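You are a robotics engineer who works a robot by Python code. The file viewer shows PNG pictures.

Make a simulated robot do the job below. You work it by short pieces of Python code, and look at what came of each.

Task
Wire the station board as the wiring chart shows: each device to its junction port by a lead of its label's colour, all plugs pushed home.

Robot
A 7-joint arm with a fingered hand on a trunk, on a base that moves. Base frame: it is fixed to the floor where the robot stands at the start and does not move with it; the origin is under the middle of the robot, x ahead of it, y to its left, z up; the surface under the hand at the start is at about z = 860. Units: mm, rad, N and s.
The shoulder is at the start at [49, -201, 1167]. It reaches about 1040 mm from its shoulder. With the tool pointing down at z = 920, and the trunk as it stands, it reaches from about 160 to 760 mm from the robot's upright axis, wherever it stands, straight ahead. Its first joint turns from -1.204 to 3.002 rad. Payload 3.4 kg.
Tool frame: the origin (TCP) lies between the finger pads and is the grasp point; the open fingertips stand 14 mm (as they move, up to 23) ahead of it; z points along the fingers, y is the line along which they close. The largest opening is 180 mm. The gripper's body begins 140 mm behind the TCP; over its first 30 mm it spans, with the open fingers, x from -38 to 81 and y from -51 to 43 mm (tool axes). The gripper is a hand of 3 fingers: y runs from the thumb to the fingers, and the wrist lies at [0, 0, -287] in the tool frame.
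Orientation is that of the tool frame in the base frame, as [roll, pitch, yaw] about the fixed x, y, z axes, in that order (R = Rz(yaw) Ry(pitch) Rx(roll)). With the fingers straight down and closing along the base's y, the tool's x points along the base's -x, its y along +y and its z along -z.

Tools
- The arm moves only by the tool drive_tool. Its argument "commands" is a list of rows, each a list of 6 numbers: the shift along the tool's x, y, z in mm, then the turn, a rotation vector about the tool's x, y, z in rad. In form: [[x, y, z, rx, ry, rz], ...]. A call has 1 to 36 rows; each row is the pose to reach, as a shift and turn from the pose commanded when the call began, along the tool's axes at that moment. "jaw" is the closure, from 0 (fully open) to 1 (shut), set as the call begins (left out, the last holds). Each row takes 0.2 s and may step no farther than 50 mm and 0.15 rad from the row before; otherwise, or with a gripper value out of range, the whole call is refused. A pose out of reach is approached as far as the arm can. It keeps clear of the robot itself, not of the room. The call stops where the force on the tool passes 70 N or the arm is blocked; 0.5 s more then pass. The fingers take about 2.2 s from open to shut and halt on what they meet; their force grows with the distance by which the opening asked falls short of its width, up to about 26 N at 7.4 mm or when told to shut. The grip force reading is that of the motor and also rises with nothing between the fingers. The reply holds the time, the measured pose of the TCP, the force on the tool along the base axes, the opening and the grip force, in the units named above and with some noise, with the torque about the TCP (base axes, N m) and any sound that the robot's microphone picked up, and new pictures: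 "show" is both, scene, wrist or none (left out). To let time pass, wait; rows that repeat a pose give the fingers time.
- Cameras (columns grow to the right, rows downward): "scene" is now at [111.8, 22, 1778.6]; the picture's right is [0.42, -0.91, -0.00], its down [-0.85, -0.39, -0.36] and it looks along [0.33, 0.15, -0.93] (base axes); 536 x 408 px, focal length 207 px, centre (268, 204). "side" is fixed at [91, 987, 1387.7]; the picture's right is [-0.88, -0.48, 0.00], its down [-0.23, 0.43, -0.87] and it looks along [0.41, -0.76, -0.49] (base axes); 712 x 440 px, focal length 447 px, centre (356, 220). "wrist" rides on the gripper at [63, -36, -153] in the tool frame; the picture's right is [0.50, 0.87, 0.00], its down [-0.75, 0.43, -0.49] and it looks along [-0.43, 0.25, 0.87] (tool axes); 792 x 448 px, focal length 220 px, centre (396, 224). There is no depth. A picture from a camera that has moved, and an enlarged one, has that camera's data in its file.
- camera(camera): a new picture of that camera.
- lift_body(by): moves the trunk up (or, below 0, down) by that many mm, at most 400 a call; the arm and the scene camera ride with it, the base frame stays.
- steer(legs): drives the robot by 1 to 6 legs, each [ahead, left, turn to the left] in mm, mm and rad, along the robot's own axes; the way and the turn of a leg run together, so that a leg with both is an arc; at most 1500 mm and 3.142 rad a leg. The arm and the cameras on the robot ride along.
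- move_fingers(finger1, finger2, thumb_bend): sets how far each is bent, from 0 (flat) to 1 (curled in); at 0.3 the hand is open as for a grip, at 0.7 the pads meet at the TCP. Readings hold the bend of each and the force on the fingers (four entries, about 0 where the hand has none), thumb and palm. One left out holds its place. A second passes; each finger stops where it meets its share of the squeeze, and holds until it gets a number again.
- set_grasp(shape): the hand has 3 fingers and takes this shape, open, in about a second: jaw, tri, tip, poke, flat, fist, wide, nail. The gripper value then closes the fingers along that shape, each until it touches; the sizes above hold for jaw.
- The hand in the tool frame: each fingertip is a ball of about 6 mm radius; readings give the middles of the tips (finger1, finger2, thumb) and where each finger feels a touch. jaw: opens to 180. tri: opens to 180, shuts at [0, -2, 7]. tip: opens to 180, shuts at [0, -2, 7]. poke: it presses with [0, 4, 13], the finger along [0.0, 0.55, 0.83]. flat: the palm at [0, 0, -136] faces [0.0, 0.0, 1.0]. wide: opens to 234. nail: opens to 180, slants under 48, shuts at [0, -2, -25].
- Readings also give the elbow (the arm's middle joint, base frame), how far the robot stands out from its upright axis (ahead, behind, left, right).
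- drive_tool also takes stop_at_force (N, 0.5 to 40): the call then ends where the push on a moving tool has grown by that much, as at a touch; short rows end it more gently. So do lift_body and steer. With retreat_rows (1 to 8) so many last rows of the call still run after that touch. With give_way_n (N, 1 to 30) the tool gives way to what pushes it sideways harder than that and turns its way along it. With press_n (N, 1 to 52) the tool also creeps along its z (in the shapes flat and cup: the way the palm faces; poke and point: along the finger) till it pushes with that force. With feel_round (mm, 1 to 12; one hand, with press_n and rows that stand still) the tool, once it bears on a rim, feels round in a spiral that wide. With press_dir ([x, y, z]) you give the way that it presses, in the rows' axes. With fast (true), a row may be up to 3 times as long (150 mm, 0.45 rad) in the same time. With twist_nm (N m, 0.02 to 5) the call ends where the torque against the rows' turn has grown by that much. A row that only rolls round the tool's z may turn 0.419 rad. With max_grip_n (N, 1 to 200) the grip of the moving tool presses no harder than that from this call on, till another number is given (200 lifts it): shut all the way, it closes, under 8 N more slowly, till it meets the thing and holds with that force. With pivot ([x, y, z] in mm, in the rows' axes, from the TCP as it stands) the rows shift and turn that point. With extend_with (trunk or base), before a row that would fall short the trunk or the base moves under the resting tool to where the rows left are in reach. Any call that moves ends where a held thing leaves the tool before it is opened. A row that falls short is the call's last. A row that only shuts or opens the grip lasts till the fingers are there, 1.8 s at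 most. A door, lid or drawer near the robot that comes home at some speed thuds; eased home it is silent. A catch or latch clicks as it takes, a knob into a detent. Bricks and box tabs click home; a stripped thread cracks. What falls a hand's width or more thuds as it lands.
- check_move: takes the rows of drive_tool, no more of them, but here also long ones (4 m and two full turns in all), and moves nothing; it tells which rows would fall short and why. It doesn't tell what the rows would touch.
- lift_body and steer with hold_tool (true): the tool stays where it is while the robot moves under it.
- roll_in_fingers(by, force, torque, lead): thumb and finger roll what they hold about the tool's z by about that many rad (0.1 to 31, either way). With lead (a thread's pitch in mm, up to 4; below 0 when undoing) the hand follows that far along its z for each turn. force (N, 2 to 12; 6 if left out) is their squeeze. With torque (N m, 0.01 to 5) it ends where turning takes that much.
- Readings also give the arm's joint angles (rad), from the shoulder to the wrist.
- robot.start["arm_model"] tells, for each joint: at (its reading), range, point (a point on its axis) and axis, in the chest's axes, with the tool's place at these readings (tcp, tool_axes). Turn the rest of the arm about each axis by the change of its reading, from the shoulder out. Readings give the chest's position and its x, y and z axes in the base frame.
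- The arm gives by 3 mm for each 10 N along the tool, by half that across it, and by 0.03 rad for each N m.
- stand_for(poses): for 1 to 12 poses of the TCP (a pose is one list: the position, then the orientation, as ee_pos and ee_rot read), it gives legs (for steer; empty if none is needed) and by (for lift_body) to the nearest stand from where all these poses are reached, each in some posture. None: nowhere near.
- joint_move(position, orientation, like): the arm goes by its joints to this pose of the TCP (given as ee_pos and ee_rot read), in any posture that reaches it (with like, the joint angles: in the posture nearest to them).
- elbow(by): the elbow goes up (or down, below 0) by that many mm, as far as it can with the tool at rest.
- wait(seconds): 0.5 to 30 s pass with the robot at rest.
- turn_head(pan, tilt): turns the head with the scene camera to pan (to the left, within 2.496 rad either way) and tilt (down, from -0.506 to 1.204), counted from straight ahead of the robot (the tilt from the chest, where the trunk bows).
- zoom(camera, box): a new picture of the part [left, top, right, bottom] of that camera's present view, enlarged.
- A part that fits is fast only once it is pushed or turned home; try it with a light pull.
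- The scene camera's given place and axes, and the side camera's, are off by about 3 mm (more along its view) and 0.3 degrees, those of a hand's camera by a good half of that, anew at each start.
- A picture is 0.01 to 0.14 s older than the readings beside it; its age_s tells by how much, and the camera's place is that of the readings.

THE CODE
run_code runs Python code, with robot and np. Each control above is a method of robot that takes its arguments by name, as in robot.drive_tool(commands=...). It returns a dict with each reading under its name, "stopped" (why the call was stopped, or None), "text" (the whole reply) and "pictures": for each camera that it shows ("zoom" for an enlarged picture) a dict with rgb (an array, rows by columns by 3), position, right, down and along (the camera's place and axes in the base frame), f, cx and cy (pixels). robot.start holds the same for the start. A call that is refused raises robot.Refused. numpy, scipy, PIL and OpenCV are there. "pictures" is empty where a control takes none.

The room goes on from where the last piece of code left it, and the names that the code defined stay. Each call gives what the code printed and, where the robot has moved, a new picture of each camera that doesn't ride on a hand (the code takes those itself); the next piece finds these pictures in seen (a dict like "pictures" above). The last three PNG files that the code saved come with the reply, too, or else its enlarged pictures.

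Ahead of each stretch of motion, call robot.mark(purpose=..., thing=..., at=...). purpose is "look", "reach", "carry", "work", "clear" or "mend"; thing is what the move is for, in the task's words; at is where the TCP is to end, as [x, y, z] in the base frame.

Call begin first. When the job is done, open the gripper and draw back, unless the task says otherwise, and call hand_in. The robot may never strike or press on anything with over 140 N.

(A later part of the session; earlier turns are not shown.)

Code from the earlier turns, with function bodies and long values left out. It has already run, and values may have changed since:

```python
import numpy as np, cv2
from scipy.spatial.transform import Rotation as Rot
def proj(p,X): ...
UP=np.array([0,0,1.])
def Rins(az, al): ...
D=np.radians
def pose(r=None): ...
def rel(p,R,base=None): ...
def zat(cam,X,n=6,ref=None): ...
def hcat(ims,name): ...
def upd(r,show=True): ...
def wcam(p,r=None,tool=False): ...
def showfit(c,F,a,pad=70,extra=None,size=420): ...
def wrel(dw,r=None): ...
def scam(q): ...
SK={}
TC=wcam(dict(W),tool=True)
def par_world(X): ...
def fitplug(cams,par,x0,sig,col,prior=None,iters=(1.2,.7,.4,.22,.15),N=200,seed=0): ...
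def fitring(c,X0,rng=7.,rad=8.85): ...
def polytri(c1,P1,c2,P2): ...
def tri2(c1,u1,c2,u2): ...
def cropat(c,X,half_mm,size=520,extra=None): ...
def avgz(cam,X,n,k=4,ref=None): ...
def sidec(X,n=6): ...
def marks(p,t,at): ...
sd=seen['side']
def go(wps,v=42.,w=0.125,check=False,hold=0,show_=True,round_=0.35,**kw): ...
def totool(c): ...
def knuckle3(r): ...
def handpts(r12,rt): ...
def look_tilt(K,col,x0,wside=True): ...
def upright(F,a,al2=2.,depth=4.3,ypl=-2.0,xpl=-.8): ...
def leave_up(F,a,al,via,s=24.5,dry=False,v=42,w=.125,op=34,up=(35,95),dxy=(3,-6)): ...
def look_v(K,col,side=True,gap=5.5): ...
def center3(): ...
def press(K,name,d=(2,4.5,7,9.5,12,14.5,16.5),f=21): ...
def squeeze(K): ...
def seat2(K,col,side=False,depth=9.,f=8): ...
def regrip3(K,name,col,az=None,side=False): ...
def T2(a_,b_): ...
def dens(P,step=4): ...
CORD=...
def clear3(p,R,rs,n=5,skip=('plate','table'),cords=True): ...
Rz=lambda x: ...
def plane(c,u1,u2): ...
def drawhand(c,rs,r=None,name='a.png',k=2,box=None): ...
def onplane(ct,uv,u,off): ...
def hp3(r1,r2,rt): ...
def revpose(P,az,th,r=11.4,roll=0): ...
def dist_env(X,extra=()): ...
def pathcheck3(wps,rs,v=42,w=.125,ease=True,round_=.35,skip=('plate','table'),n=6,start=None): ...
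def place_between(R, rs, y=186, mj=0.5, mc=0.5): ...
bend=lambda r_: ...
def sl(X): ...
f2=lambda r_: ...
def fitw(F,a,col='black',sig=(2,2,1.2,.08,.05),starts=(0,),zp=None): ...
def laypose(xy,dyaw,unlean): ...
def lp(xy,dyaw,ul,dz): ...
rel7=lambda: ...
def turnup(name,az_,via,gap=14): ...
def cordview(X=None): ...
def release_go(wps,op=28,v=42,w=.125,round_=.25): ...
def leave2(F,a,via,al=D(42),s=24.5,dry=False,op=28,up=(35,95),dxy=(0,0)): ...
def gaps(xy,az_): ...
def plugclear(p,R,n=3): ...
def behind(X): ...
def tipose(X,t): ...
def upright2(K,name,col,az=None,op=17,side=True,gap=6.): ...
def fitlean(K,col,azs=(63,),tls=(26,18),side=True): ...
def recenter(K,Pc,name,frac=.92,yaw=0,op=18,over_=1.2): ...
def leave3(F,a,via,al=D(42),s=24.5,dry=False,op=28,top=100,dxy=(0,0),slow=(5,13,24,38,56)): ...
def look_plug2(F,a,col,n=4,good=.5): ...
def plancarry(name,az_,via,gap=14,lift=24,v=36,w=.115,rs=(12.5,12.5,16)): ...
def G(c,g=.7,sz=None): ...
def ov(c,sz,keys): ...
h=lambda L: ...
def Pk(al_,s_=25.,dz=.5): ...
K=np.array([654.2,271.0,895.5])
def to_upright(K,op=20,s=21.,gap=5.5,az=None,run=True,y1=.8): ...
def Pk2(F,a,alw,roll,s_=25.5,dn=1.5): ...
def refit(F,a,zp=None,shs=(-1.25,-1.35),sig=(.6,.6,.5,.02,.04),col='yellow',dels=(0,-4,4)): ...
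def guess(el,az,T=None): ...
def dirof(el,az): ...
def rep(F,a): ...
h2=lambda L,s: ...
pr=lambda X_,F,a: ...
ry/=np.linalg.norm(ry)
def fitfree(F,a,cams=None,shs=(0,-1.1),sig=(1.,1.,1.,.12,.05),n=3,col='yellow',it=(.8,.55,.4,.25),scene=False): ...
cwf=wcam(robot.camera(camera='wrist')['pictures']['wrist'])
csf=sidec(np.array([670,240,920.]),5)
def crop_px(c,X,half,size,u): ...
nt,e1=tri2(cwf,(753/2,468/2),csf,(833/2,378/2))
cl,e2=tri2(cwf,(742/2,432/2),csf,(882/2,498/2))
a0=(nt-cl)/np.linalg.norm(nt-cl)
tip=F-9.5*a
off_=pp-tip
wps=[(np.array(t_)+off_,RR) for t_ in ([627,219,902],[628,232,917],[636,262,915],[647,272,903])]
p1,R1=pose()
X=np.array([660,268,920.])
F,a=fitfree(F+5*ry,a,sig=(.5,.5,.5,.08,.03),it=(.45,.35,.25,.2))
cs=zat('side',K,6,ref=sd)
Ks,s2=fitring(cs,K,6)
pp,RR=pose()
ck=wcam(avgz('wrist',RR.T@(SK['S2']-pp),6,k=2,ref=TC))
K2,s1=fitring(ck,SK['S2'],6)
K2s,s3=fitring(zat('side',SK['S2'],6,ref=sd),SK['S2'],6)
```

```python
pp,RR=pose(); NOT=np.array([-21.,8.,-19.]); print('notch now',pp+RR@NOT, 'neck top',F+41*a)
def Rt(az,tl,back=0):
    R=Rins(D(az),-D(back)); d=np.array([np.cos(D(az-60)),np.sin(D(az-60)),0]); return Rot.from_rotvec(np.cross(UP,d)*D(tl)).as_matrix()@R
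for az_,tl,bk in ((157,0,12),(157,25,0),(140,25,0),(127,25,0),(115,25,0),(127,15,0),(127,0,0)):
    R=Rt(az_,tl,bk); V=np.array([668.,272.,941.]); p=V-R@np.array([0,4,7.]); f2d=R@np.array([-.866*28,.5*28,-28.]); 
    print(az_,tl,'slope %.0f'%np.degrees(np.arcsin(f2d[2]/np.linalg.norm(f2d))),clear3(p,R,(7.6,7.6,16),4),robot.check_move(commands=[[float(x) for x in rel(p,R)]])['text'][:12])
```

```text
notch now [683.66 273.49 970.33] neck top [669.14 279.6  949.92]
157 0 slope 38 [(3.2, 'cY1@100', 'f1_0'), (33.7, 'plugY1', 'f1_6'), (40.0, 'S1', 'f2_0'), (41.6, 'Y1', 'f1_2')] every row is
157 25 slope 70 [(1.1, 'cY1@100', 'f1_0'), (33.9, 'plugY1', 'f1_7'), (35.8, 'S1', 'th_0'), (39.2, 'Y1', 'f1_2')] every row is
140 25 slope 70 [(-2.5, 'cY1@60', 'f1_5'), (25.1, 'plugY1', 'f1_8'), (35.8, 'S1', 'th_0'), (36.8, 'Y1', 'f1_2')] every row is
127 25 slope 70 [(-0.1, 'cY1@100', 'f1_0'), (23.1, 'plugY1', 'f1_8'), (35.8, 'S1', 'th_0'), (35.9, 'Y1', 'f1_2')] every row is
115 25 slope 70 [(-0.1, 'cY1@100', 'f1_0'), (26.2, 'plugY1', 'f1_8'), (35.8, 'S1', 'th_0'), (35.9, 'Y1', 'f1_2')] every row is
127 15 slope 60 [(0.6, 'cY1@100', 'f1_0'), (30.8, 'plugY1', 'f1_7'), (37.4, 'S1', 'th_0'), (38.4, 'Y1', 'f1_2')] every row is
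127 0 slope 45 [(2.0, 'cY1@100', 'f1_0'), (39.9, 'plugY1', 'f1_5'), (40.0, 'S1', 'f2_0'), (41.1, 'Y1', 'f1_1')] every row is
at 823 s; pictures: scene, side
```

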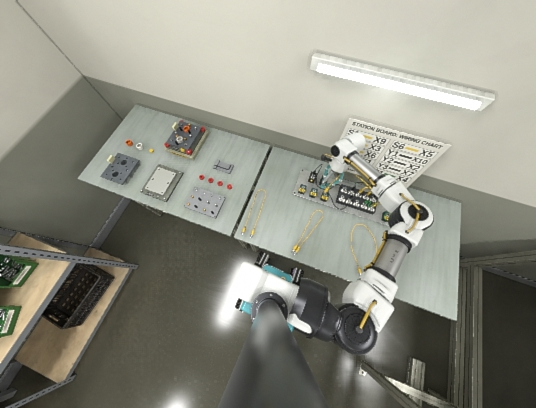

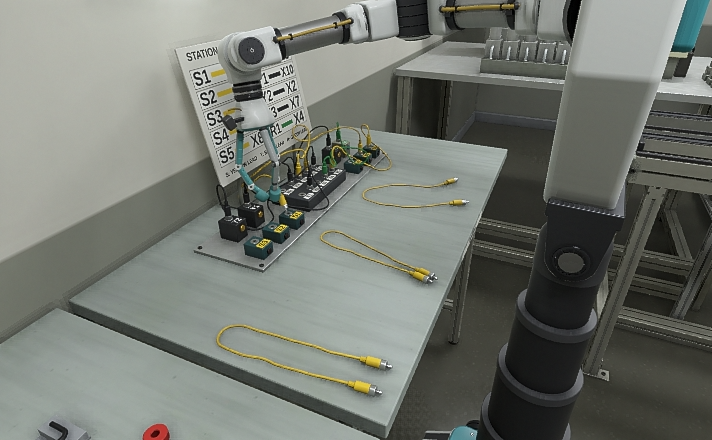

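```python
Kw=np.array([652.6,271.6,895.5]); tip=F-9.5*a; d=Kw+np.array([.5,0,3.5])-tip; print(d); pp,RR=pose()
r=upd(robot.drive_tool(commands=[wrel(d*k) for k in (.15,.4,.65,.88,1,1)]))
p1,R1=pose(); F,a=fitfree(F+p1-pp,a,sig=(.6,.6,.5,.08,.03),it=(.5,.35,.25,.2)); print('tip-K',F-9.5*a-Kw)
```

```text
[  5.3  -12.78  -5.4 ]
t 824.0 stop: None | p [687.3, 284.0, 948.3] F [-0.4, 0.7, 0.3] M [0.02, -0.05, 0.06] open 6.6 grip 0.0 
   ff [0.0, 0.0, 0.0, 0.0, 0.0, 0.0] tips [[7.3, 2.9, 6.6], [-6.1, 4.0, 7.6], [-0.4, -16.8, 8.0]] q [1.52, 0.365, -1.717, 1.323, 1.765, -1.447, 1.337]
   >> ["joints allow a turn about the tool's z of: [1.745, -4.189]", 'stops so far: 1']
[658.5 267.2 906.4] [171.5  64.8] [ 0.  -1.1] [0.98, 0.98, 0.98]
in hand [-26.7 -10.6  45.2] al 12.3 yaw 6.0 tip [654.5 267.8 897.8]
  s 43.9 dist 30.0 [14.5 25.7 -5. ] [691.5 290.1 941.2]
  s 41.8 dist 17.5 [11.  12.9 -4.2] [687.  277.5 940. ]
  s 37.6 dist 26.4 [-3.8 25.9  3.6] [670.5 290.7 944. ]
tip-K [ 1.86 -3.85  2.33]
at 824 s; pictures: scene, side, a.png
```

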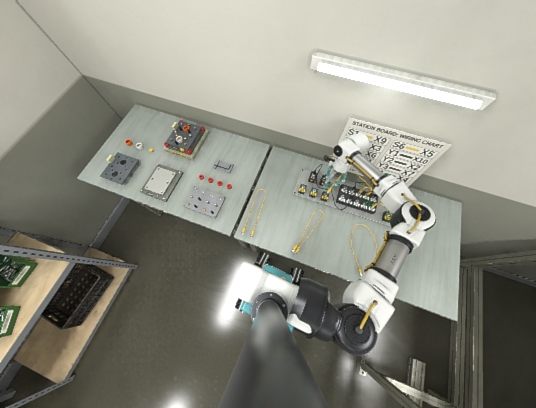

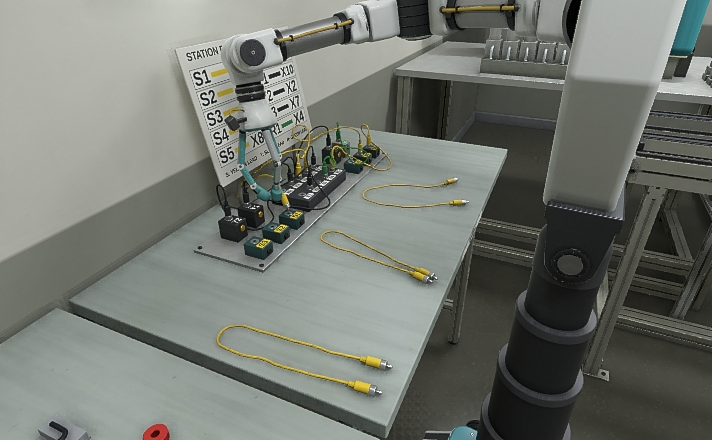

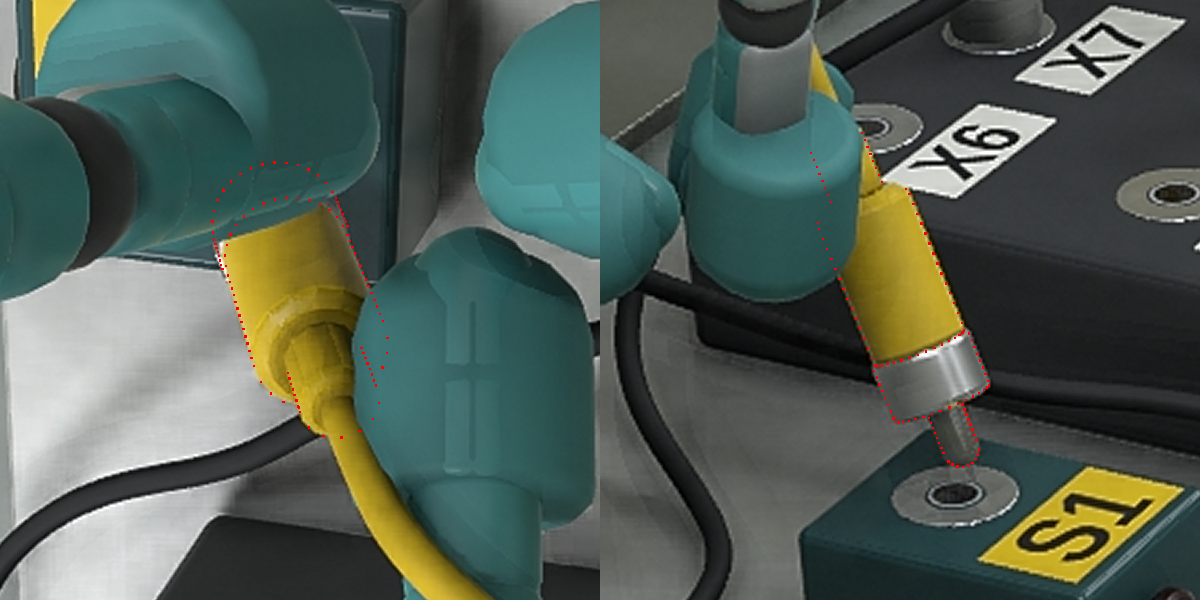

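```python
pp,RR=pose(); d=np.array([-1.6,3.3,0.])
rows=[d*.5,d,d+[0,0,-1],d+[-.4,0,-3],d+[-1.2,.2,-5],d+[-2.4,.4,-6.5]]
r=upd(robot.drive_tool(commands=[wrel(x) for x in rows]))
p1,R1=pose(); F,a=fitfree(Kw+np.array([0,0,-2])+9.5*a,a,sig=(.8,.8,.8,.08,.04),it=(.5,.35,.25,.2)); print('tip-K',F-9.5*a-Kw)
```

```text
t 825.7 stop: None | p [683.5, 287.2, 941.5] F [-0.3, -0.3, -0.1] M [0.0, -0.04, -0.04] open 7.5 grip 0.1 
   ff [0.0, 0.0, 0.0, 0.0, 0.0, 0.0] tips [[7.3, 4.2, 6.7], [-6.1, 4.0, 7.6], [-0.4, -16.8, 8.0]] q [1.51, 0.363, -1.719, 1.333, 1.756, -1.436, 1.349]
   >> ["joints allow a turn about the tool's z of: [1.745, -4.363]", 'stops so far: 1']
[656.5 271.5 901.1] [158.8  67.2] [ 0.2 -1.3] [0.64, 0.64, 0.64]
in hand [-25.   -9.5  43.6] al 10.4 yaw 0.6 tip [653.1 272.8 892.3]
  s 39.0 dist 32.6 [18.2 26.8 -3.1] [688.8 292.8 934. ]
  s 38.0 dist 19.7 [12.9 14.5 -2.9] [683.2 280.7 933.2]
  s 33.9 dist 27.8 [-2.1 27.3  5. ] [666.7 294.  937.3]
tip-K [ 0.48  1.19 -3.18]
at 826 s; pictures: scene, side, a.png
```

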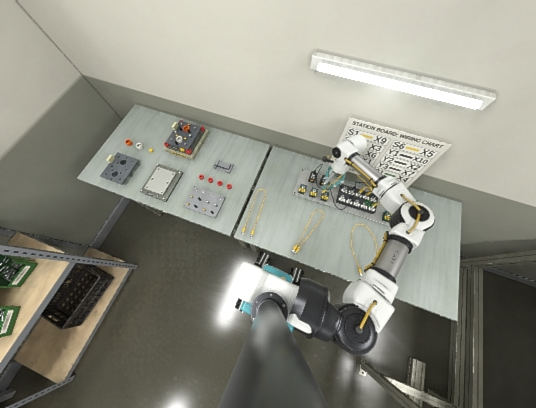

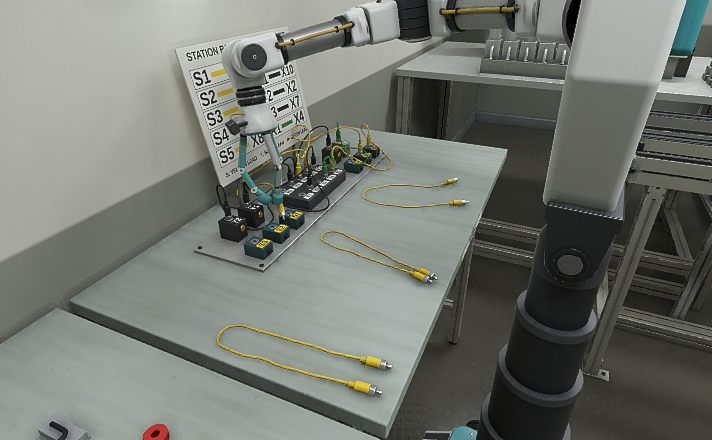

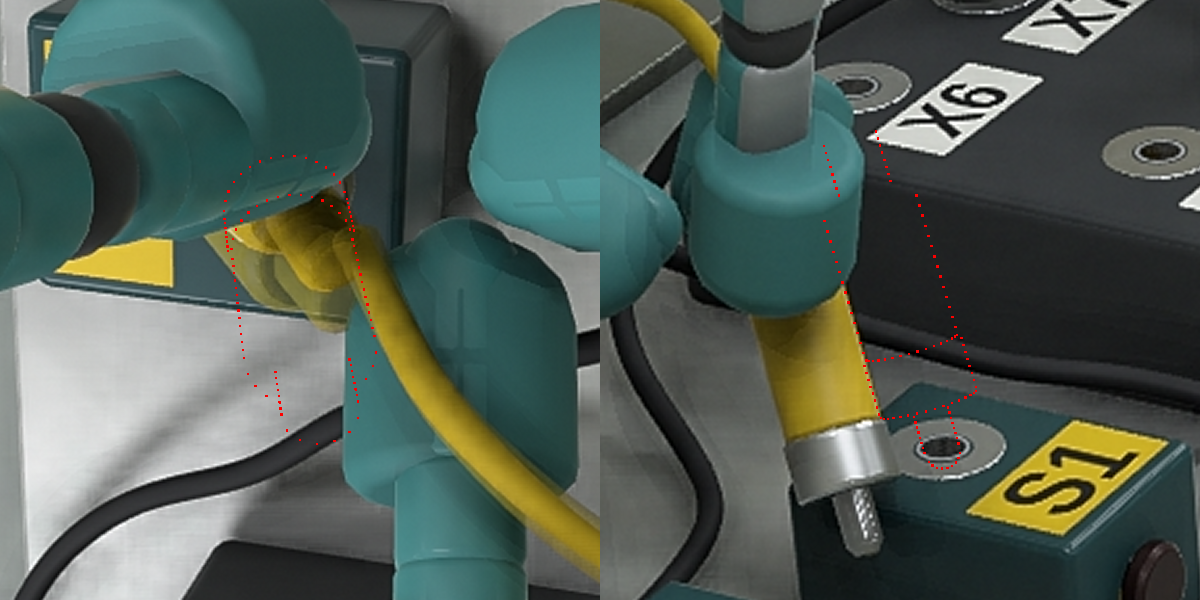

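```python
X=np.array([658,288,915.]); pp,RR=pose(); cs=sidec(X,6); cw=wcam(zat('wrist',RR.T@(X-pp),3,ref=TC)); sc_=scam(zat('scene',X,6))
hcat([cropat(cw,X,50,650),cropat(cs,X,50,650),cropat(sc_,X,50,650)],'a.png')
```

```text
at 826 s; pictures: a.png
```

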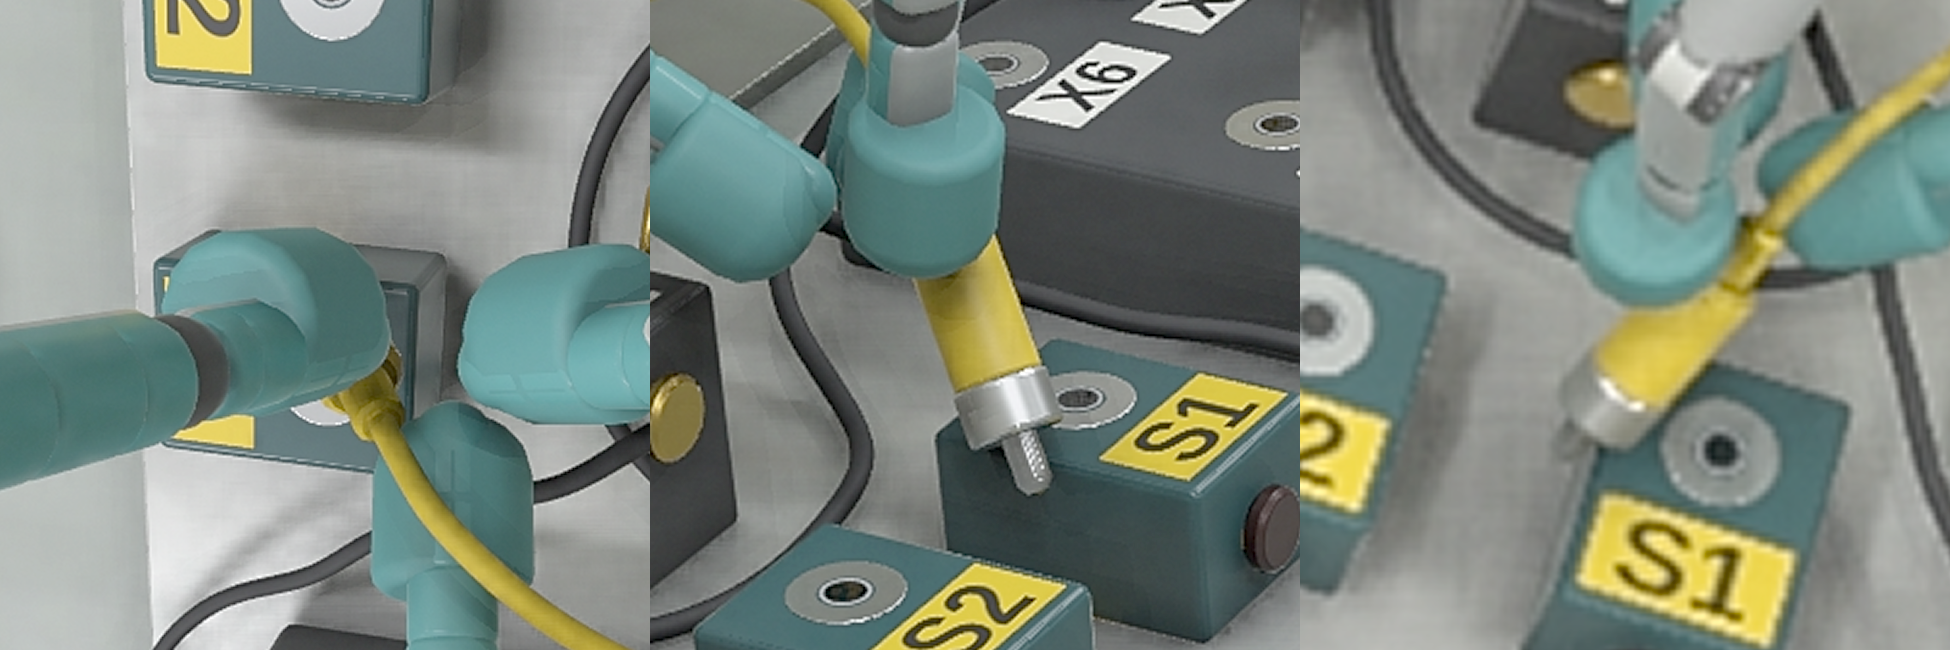

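```python
def cpx(c,X,half,size,u):
    k=c['f']/((np.array(X)-c['position'])@c['along']); return proj(c,np.array(X,float))+(np.array(u,float)/size-.5)*2*half*k
sc2=dict(sc_); sc2['position']=np.array(sc_['position'])+np.array([-1.,5.6,0])
tp,e1=tri2(cs,cpx(cs,X,50,650,(1037-650,492)),sc2,cpx(sc_,X,50,650,(1563-1300,458)))
nt,e2=tri2(cw,cpx(cw,X,50,650,(383,425)),sc2,cpx(sc_,X,50,650,(1767-1300,236))); print(tp,e1,nt,e2,np.linalg.norm(nt-tp))
a0=(nt-tp)/np.linalg.norm(nt-tp); F0=tp+9.5*a0; M=F0+16*a0
cs=zat('side',M,6,ref=sd); cs['shift']=5; sc6=scam(zat('scene',M,6)); sc6['position']=np.array(sc6['position'])+np.array([-1.,5.6,0]); sc6['shift']=7; cw=wcam(avgz('wrist',RR.T@(M-pp),4,k=2,ref=TC))
pr=lambda X_,F,a: .03*((X_[:,5:7]-np.array([-.4,-1.]))**2).sum(1)+.03*(X_[:,7:9]**2).sum(1)
out=[fitplug([cs,sc6],par_world,[*M,np.arctan2(-a0[1],-a0[0]),np.arcsin(a0[2]),-.4,-1.,0,0],(.7,.7,.5,.06,.04,.3,.3,.4,.4),'yellow',prior=pr,N=300,seed=i,iters=(.7,.5,.4,.3)) for i in range(2)]
x,F,a,sc=max(out,key=lambda o:o[3]); print(F,np.degrees(x[3:5]),x[5:]); rep(F,a)
hcat([showfit(cw,F,a,size=500,pad=120),showfit(cs,F+x[5]*cs['right']+x[6]*cs['down'],a,size=500,pad=80),showfit(sc6,F+x[7]*sc6['right']+x[8]*sc6['down'],a,size=500,pad=40)],'a.png')
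```

```text
[644.19 293.49 891.8 ] 0.5168289464804245 [671.84 279.96 930.52] 0.2635020000412063 49.46274302229146
[650.48 291.36 898.95] [153.33  56.01] [-0.35 -1.01 -0.04 -0.06]
in hand [ -9.  -22.1  48.4] al 21.6 yaw -2.1 tip [645.7 293.7 891.1]
  s 47.9 dist 20.3 [14.4 13.5 -4.6] [688.8 292.8 934. ]
  s 47.5 dist 10.4 [ 9.   1.2 -5.1] [683.2 280.7 933.2]
  s 39.2 dist 14.2 [-3.4 12.5  5.8] [666.7 294.  937.3]
at 826 s; pictures: a.png
```

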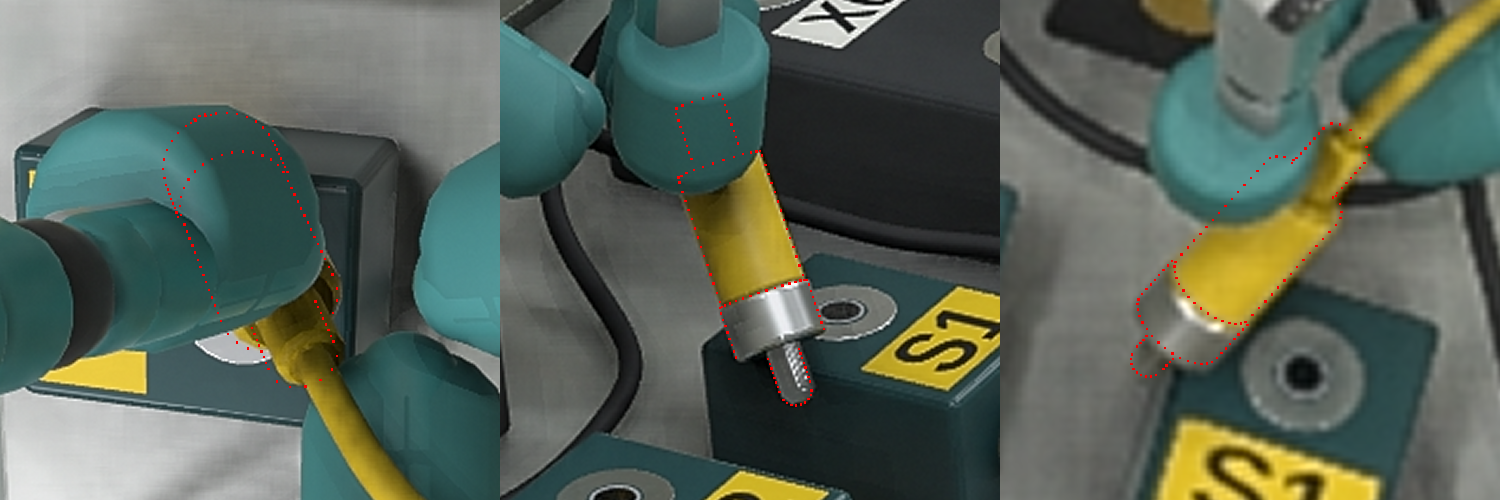

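```python
pp,RR=pose(); R=Rt(157,16,14); V=pp+RR@np.array([0,4,7.]); V1=V+np.array([-4.,-6.5,0]); p=V1-R@np.array([0,4,7.])
wps=[(p,R)]; pathcheck3(wps,(7.6,7.6,16),v=3,w=.06)
print(V,V1)
```

```text
6 rows; [(-8.9, 'cY1@28', 'f1_8', 0.56), (11.3, 'plugY1', 'f1_7', 0.89), (24.0, 'Y1', 'f1_0', 0.0), (34.2, 'S1', 'f1_0', 0.94), (43.1, 'S2', 'th_0', 0.0), (50.3, 'plugY2', 'f1_10', 0.94)] every row is in reach
[685.7  286.22 933.81] [681.7  279.72 933.81]
at 826 s; pictures: scene, side
```

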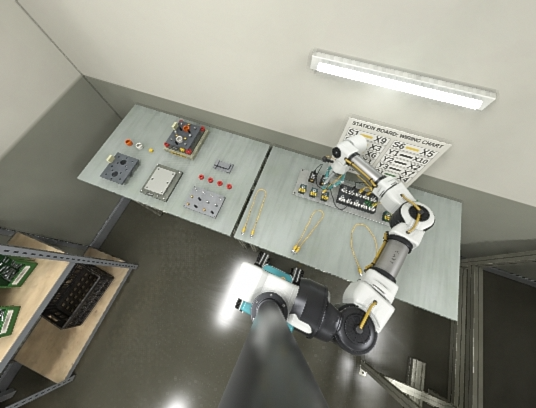

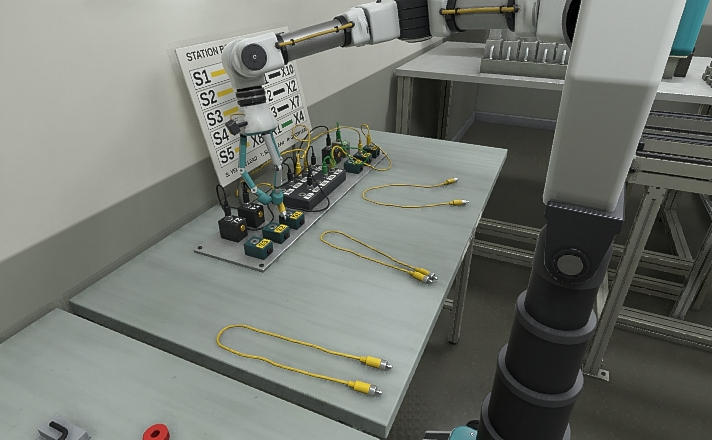

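```python
def nearplug(p,R,rs,key='cY1',tmax=60):
    P,nm=hp3(*rs); X=p+P[:,:3]@R.T; Q,t=dens(CORD[key]); m=t<=tmax; dd=np.linalg.norm(X[:,None]-Q[None,m],axis=2)-2.2-P[:,3,None]; return round(float(dd.min()),1)
print('now',nearplug(pp,RR,(7.6,7.6,16)))
for az_ in (157,172,187):
  for tl,bk in ((0,0),(12,0),(12,-8),(20,-8),(20,0)):
    R=Rt(az_,tl,bk); p=V1-R@np.array([0,4,7.]); f2d=R@np.array([-.866*28,.5*28,-28.]); print(az_,tl,bk,'slope %.0f'%np.degrees(np.arcsin(f2d[2]/np.linalg.norm(f2d))),nearplug(p,R,(7.6,7.6,16)),clear3(p,R,(7.6,7.6,16),2))
cs=sidec(np.array([715,305,940.]),6); cw=wcam(zat('wrist',RR.T@(np.array([715,305,950.])-pp),3,ref=TC)); hcat([G(cs,sz=1.2),G(cw,sz=1.18)],'a.png')
```

```text
now -6.4
157 0 0 slope 45 -5.3 [(-6.8, 'cY1@72', 'f1_2'), (22.4, 'plugY1', 'f1_5')]
157 12 0 slope 57 -6.7 [(-6.7, 'cY1@44', 'f1_6'), (20.4, 'plugY1', 'f1_6')]
157 12 -8 slope 60 -4.5 [(-5.0, 'cY1@68', 'f1_3'), (24.3, 'plugY1', 'f1_5')]
157 20 -8 slope 68 -1.4 [(-3.3, 'cY1@84', 'f1_1'), (23.8, 'plugY1', 'f1_5')]
157 20 0 slope 65 -2.6 [(-3.2, 'cY1@84', 'f1_1'), (19.4, 'plugY1', 'f1_6')]
172 0 0 slope 45 -3.1 [(-4.7, 'cY1@80', 'f1_1'), (27.8, 'plugY1', 'f1_5')]
172 12 0 slope 57 -0.0 [(-3.5, 'cY1@92', 'f1_0'), (27.3, 'Y1', 'f1_0')]
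172 12 -8 slope 60 2.7 [(-3.5, 'cY1@92', 'f1_0'), (27.3, 'Y1', 'f1_0')]
172 20 -8 slope 68 5.3 [(-3.2, 'cY1@92', 'f1_0'), (26.8, 'S1', 'th_0')]
172 20 0 slope 65 2.9 [(-3.2, 'cY1@92', 'f1_0'), (26.8, 'Y1', 'f1_0')]
187 0 0 slope 45 3.7 [(-3.9, 'cY1@92', 'f1_0'), (29.5, 'Y1', 'f1_0')]
187 12 0 slope 57 7.3 [(-3.5, 'cY1@92', 'f1_0'), (28.7, 'Y1', 'f1_0')]
187 12 -8 slope 60 9.5 [(-3.5, 'cY1@92', 'f1_0'), (28.0, 'S1', 'th_0')]
187 20 -8 slope 68 11.7 [(-3.2, 'cY1@92', 'f1_0'), (26.8, 'S1', 'th_0')]
187 20 0 slope 65 9.7 [(-3.2, 'cY1@92', 'f1_0'), (28.1, 'Y1', 'f1_0')]
at 826 s; pictures: a.png
```

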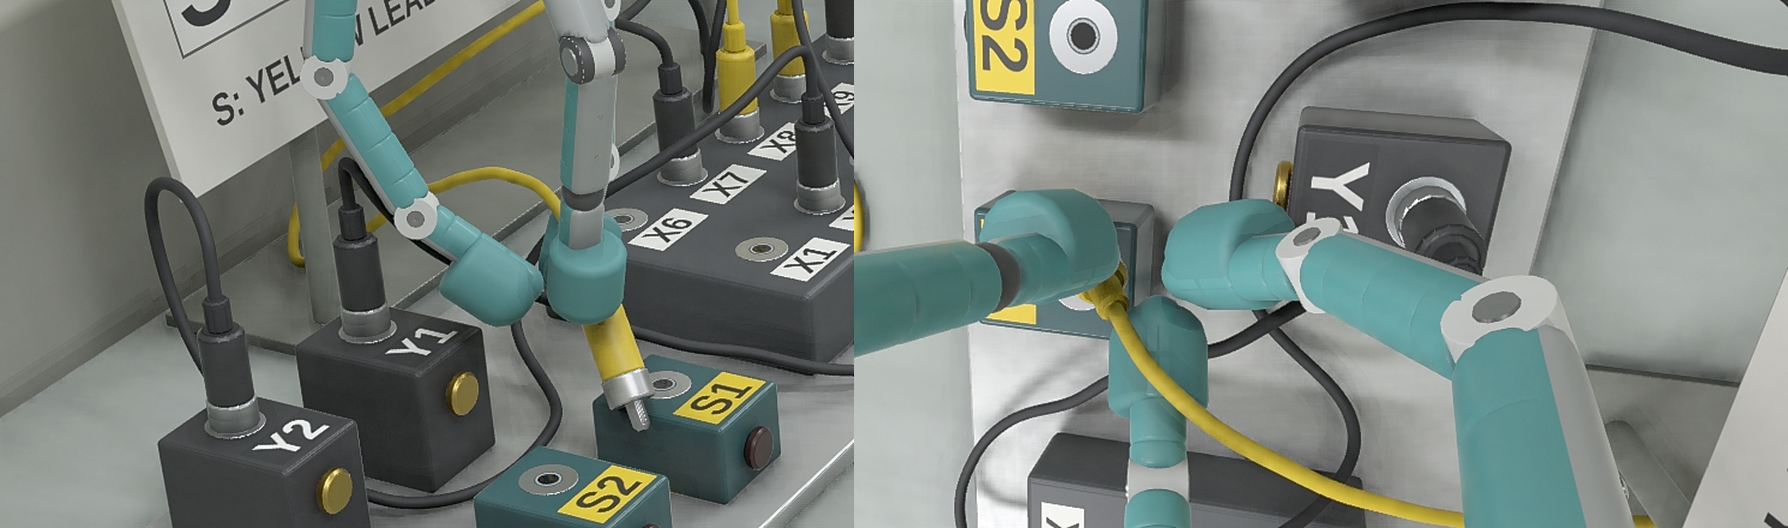

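```python
R=Rt(160,14,7); V1=V+np.array([-4.,-7.,4.]); p=V1-R@np.array([0,4,7.])
r=go([(p,R)],v=2.2,w=.055,hold=2)
X=np.array([662,283,920.]); pp,RR=pose(); cs=sidec(X,6); cw=wcam(zat('wrist',RR.T@(X-pp),3,ref=TC)); sc_=scam(zat('scene',X,6))
hcat([cropat(cw,X,50,650),cropat(cs,X,50,650),cropat(sc_,X,50,650)],'a.png')
```

```text
t 828.6 stop: None | p [678.2, 281.0, 944.2] F [0.3, -1.2, 0.6] M [0.0, -0.03, 0.02] open 8.8 grip 0.0 
   ff [0.1, 0.0, 0.0, 0.1, 0.3, 0.0] tips [[7.3, 4.2, 6.7], [-6.1, 4.0, 7.6], [0.2, -17.9, 7.1]] q [1.569, 0.281, -1.843, 1.456, 1.574, -1.508, 1.534]
   >> ['mean force: [-0.22, -0.15, -0.38]', "joints allow a turn about the tool's z of: [1.396, -4.538]", 'stops so far: 1']
at 829 s; pictures: scene, side, a.png
```

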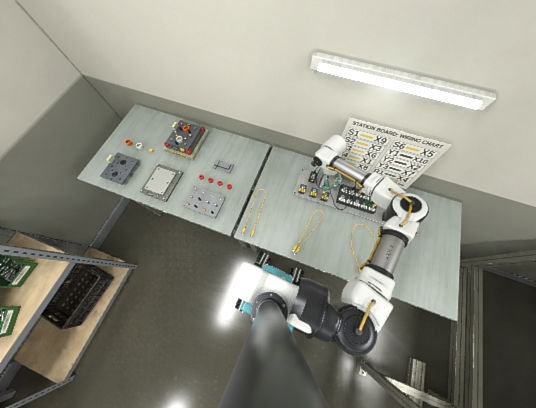

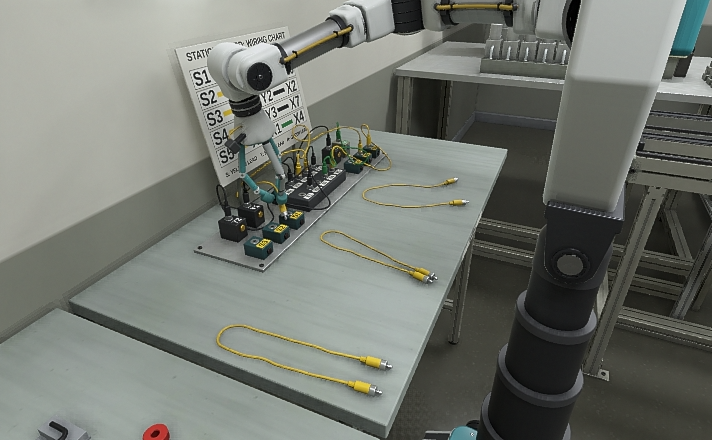

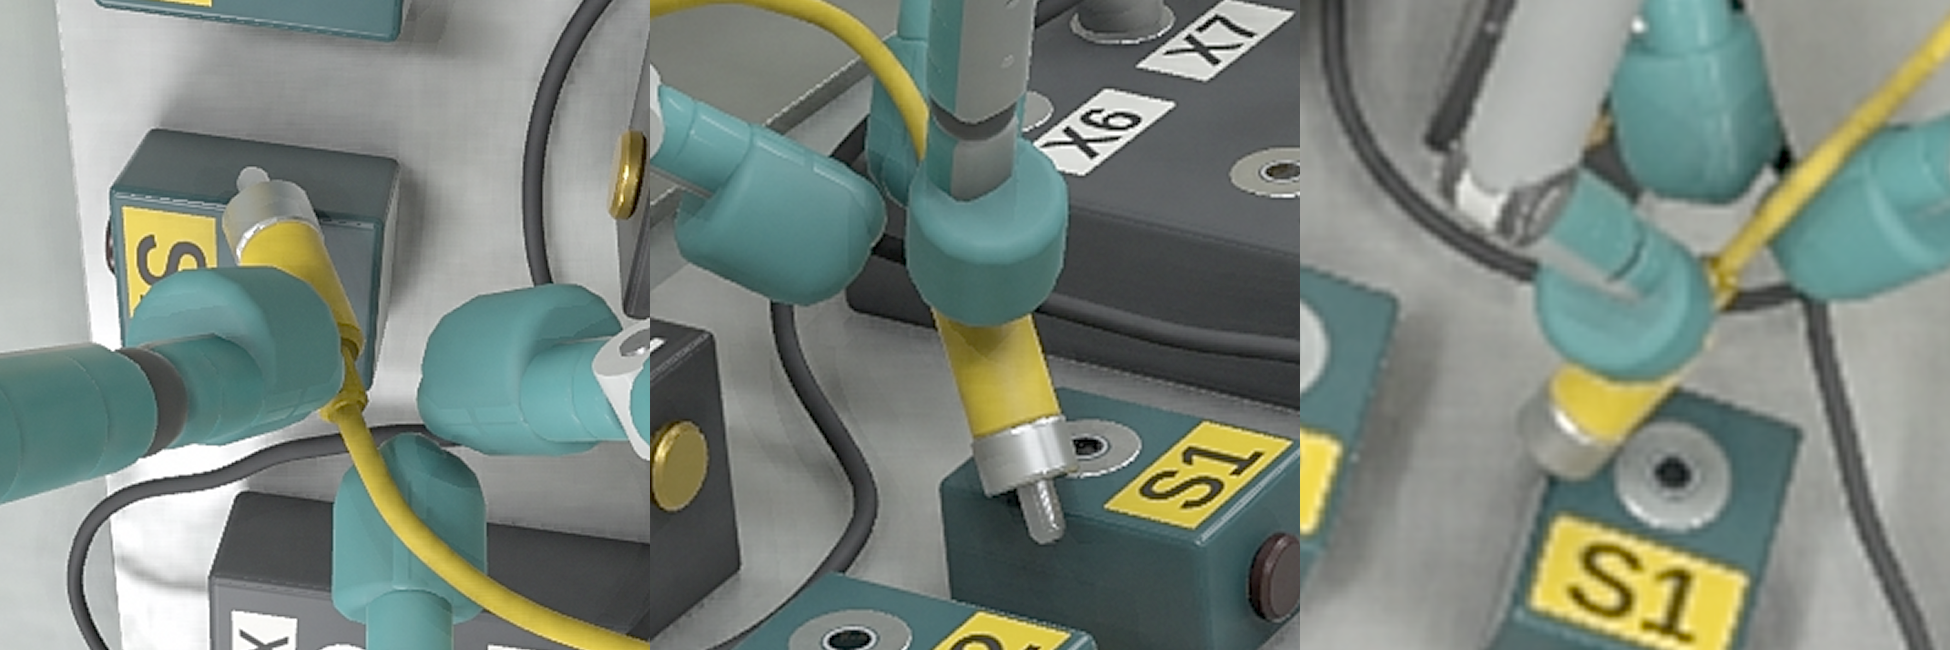

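```python
def fit3(F,a,sig=(.7,.7,.5,.06,.04),n=2,usew=True):
    pp,RR=pose(); M=F+16*a
    cs=zat('side',M,6,ref=sd); cs['shift']=5; sc6=scam(zat('scene',M,6)); sc6['position']=np.array(sc6['position'])+np.array([-1.,5.6,0]); sc6['shift']=7; cw=wcam(avgz('wrist',RR.T@(M-pp),4,k=2,ref=TC))
    pr=lambda X_,F,a: .03*((X_[:,5:7]-np.array([-.4,-1.]))**2).sum(1)+.02*(X_[:,7:9]**2).sum(1)
    out=[fitplug(([cw] if usew else [])+[cs,sc6],par_world,[*M,np.arctan2(-a[1],-a[0]),np.arcsin(a[2]),-.4,-1.,0,0],(*sig,.3,.3,.4,.4),'yellow',prior=pr,N=300,seed=i,iters=(.7,.5,.4,.3)) for i in range(n)]
    x,F,a,sc=max(out,key=lambda o:o[3]); print(F.round(1),np.degrees(x[3:5]).round(1),x[5:].round(1),round(sc,2)); rep(F,a)
    hcat([showfit(cw,F,a,size=500,pad=120),showfit(cs,F+x[5]*cs['right']+x[6]*cs['down'],a,size=500,pad=80),showfit(sc6,F+x[7]*sc6['right']+x[8]*sc6['down'],a,size=500,pad=40)],'a.png'); return F,a
sc2=dict(sc_); sc2['position']=np.array(sc_['position'])+np.array([-1.,5.6,0])
o=polytri(cw,[cpx(cw,X,50,650,u) for u in ((348,418),(362,460),(385,508),(425,555),(480,595),(550,625))],sc2,[cpx(sc_,X,50,650,(u-1300,v)) for u,v in ((1715,275),(1760,220),(1810,165),(1870,105),(1940,35))])
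print([ (RR.T@(np.array(q[0][:3])-pp)).round(1).tolist() for q in o])
F,a=fit3(F,dirof(58,150))
print('neck top in hand',RR.T@(F+41*a-pp),'shoulder',RR.T@(F+31*a-pp))
```

```text
[410.07 275.81] [[668.5, 279.2, 937.5, -0.1]]
[417.75 298.86] [[671.8, 277.9, 944.8, -0.0]]
[430.38 325.21] [[676.2, 275.8, 951.7, -0.0]]
[452.34 351.02] [[682.7, 272.9, 956.5, -0.1]]
[482.53 372.97] [[691.2, 269.4, 958.7, -0.1]]
[520.96 389.44] [[701.9, 265.5, 957.9, -0.1]]
[[-3.6, -8.5, 7.6], [-5.2, -4.9, 0.5], [-7.0, -0.0, -6.2], [-8.5, 7.1, -10.7], [-9.2, 16.3, -12.8], [-9.0, 27.7, -11.9]]
[648.3 289.4 899.7] [151.  58.] [-1.4 -0.3 -0.6 -0.2] 1.48
in hand [  6.8 -31.2  43.9] al 33.2 yaw -14.8 tip [643.9 291.9 891.6]
  s 48.7 dist 16.2 [13.2  8.  -4.8] [684.2 284.9 936.1]
  s 51.3 dist 9.6 [ 7.2 -3.7 -5.1] [679.3 272.5 938.1]
  s 38.5 dist 9.6 [-5.2  6.5  4.8] [661.  286.  937.1]
neck top in hand [-3.6  -9.46 10.7 ] shoulder [ -1.05 -14.75  18.79]
at 829 s; pictures: a.png
```

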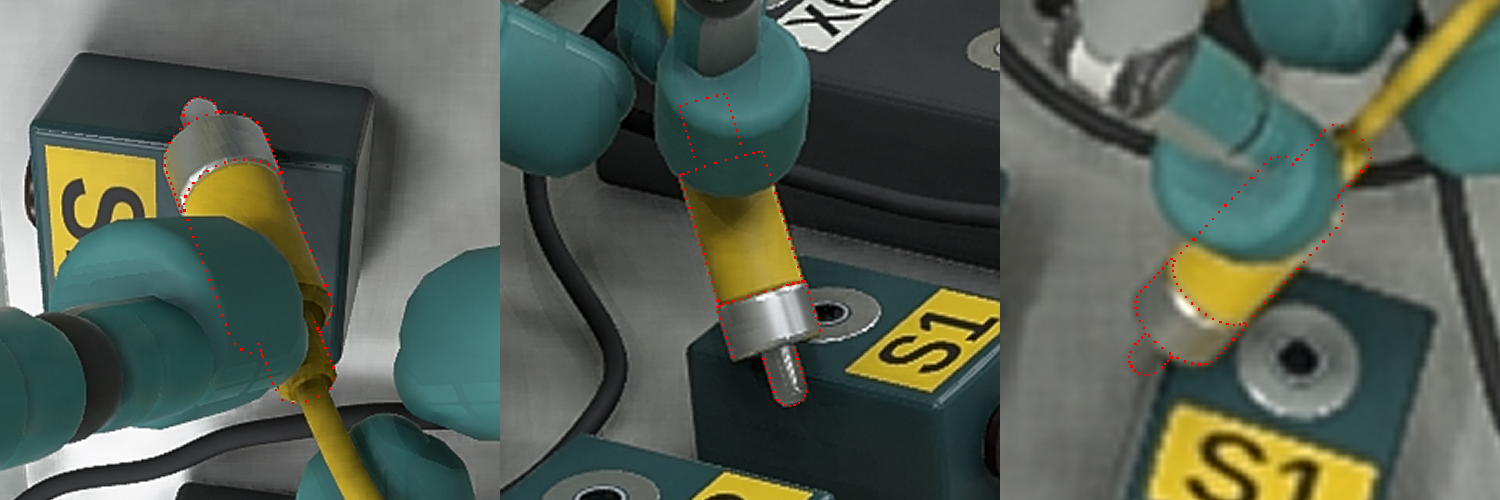

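```python
Fl,al_l=F.copy(),a.copy()
cwf=wcam(zat('wrist',RR.T@(np.array([695,285,940.])-pp),2,ref=TC)); csf=sidec(np.array([695,290,930.]),6); scf=scam(zat('scene',np.array([690,280,930.]),6))
G(cwf,sz=2).save('a.png'); G(csf,sz=2).save('b.png'); G(scf,sz=2).save('c.png')
```

```text
at 829 s; pictures: a.png, b.png, c.png
```

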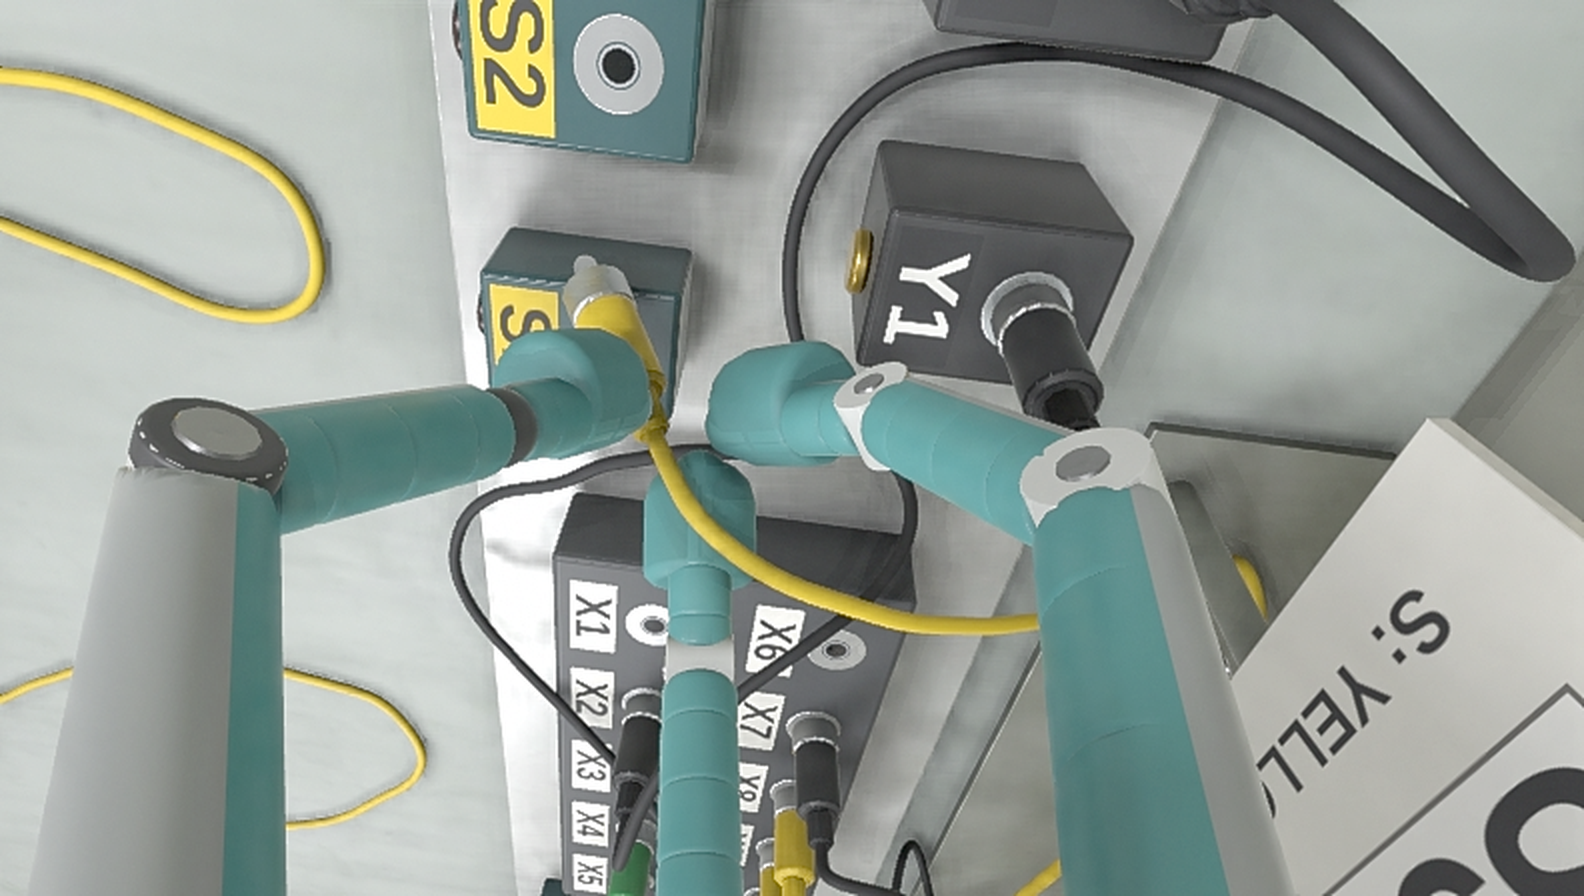

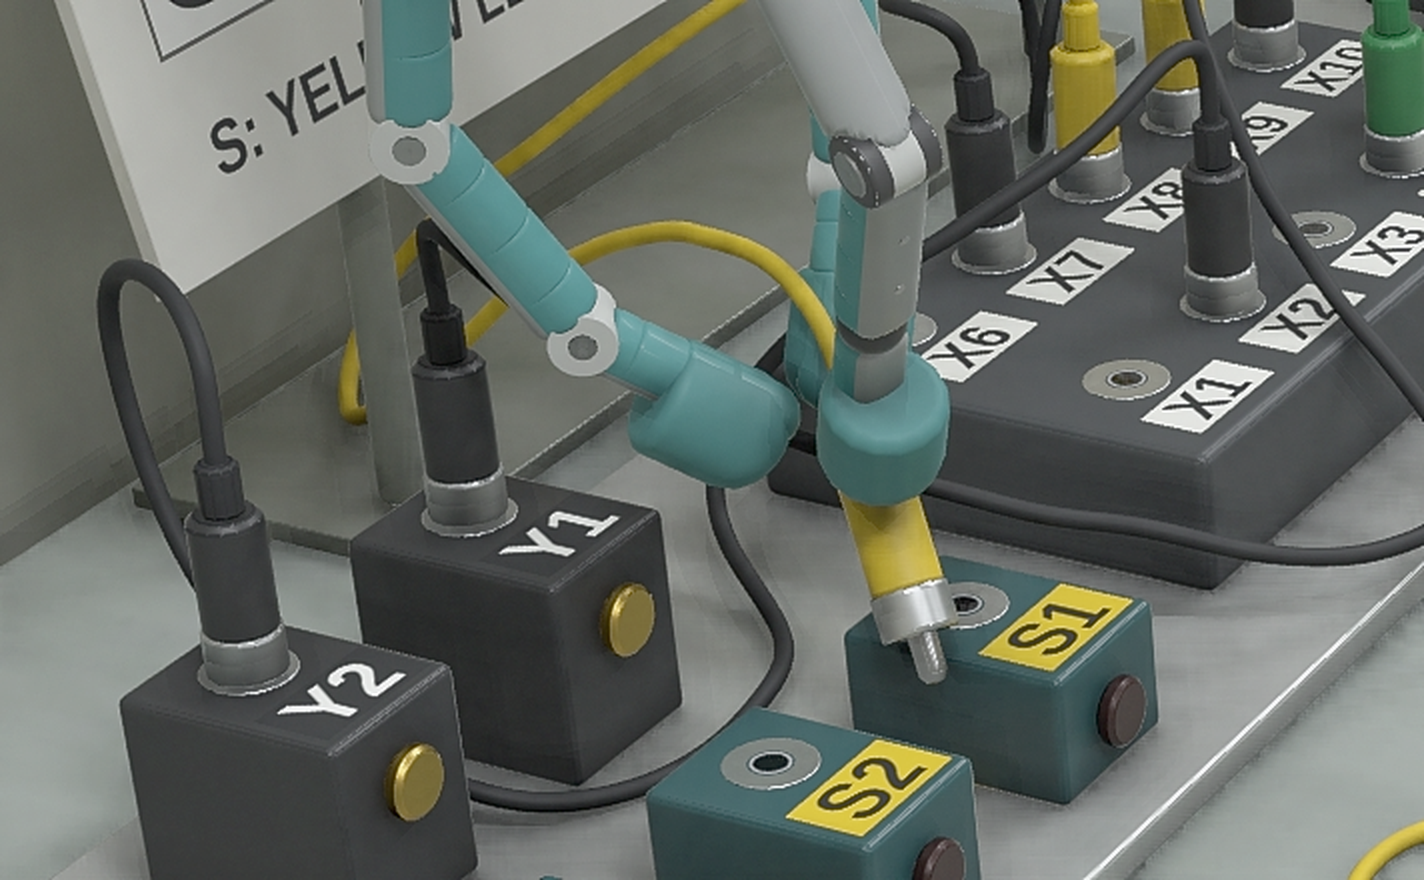

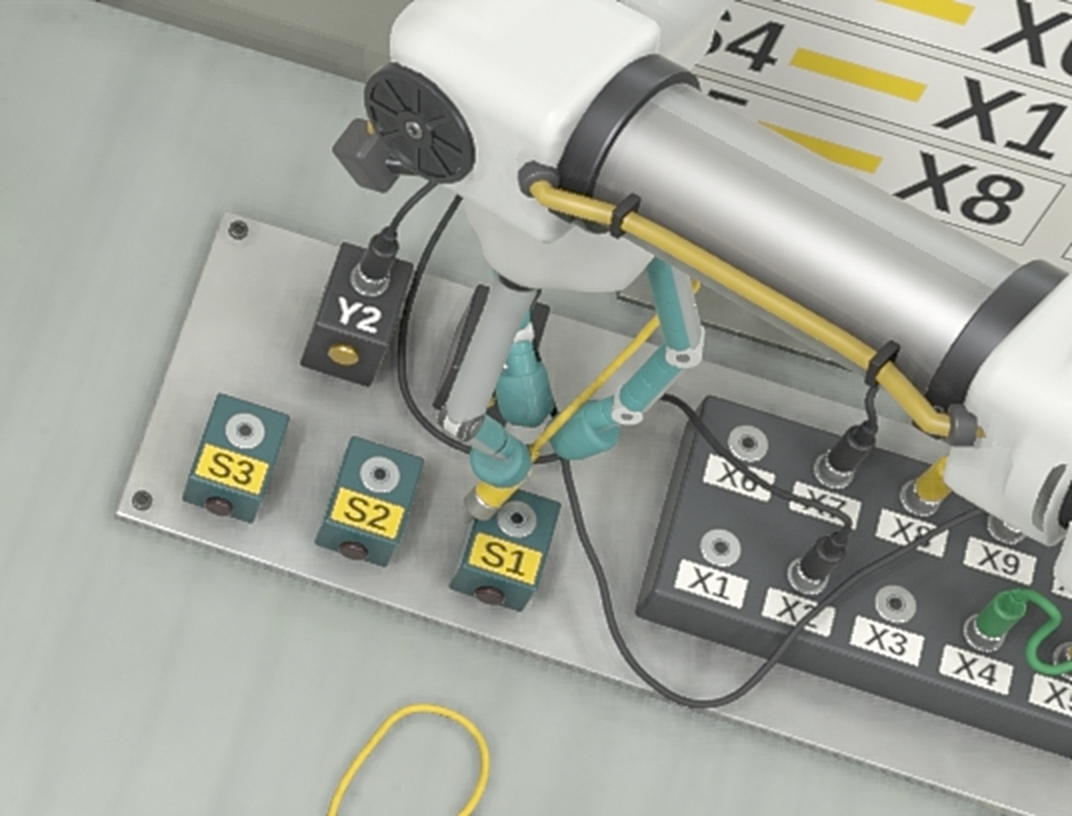

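```python
CORD['cY1']=np.array([[734,311,954],[733,311,968],[728,308,973],[718,299,958],[703,284,937],[688,266,916],[668,245,902],[640,222,890],[612,195,885]],float)
R=Rt(153,-1,20); p=Fl+36.5*al_l-R@np.array([0,-3.0,7.3]); print(R.T@al_l)
pathcheck3([(p,R)],(7.6,7.6,15),v=2.5,w=.05); print(nearplug(p,R,(10.5,10.5,10.5)))
```

```text
[-0.01  0.2  -0.98]
11 rows; [(-3.4, 'cY1@52', 'f1_6', 0.97), (18.2, 'plugY1', 'f1_8', 0.76), (27.4, 'S1', 'f2_0', 0.97), (27.4, 'Y1', 'f1_2', 0.97), (39.2, 'chart', 'wrist', 0.97), (41.3, 'cX2@56', 'f2_10', 0.97)] every row is in reach
-5.2
at 829 s; pictures: scene, side
```

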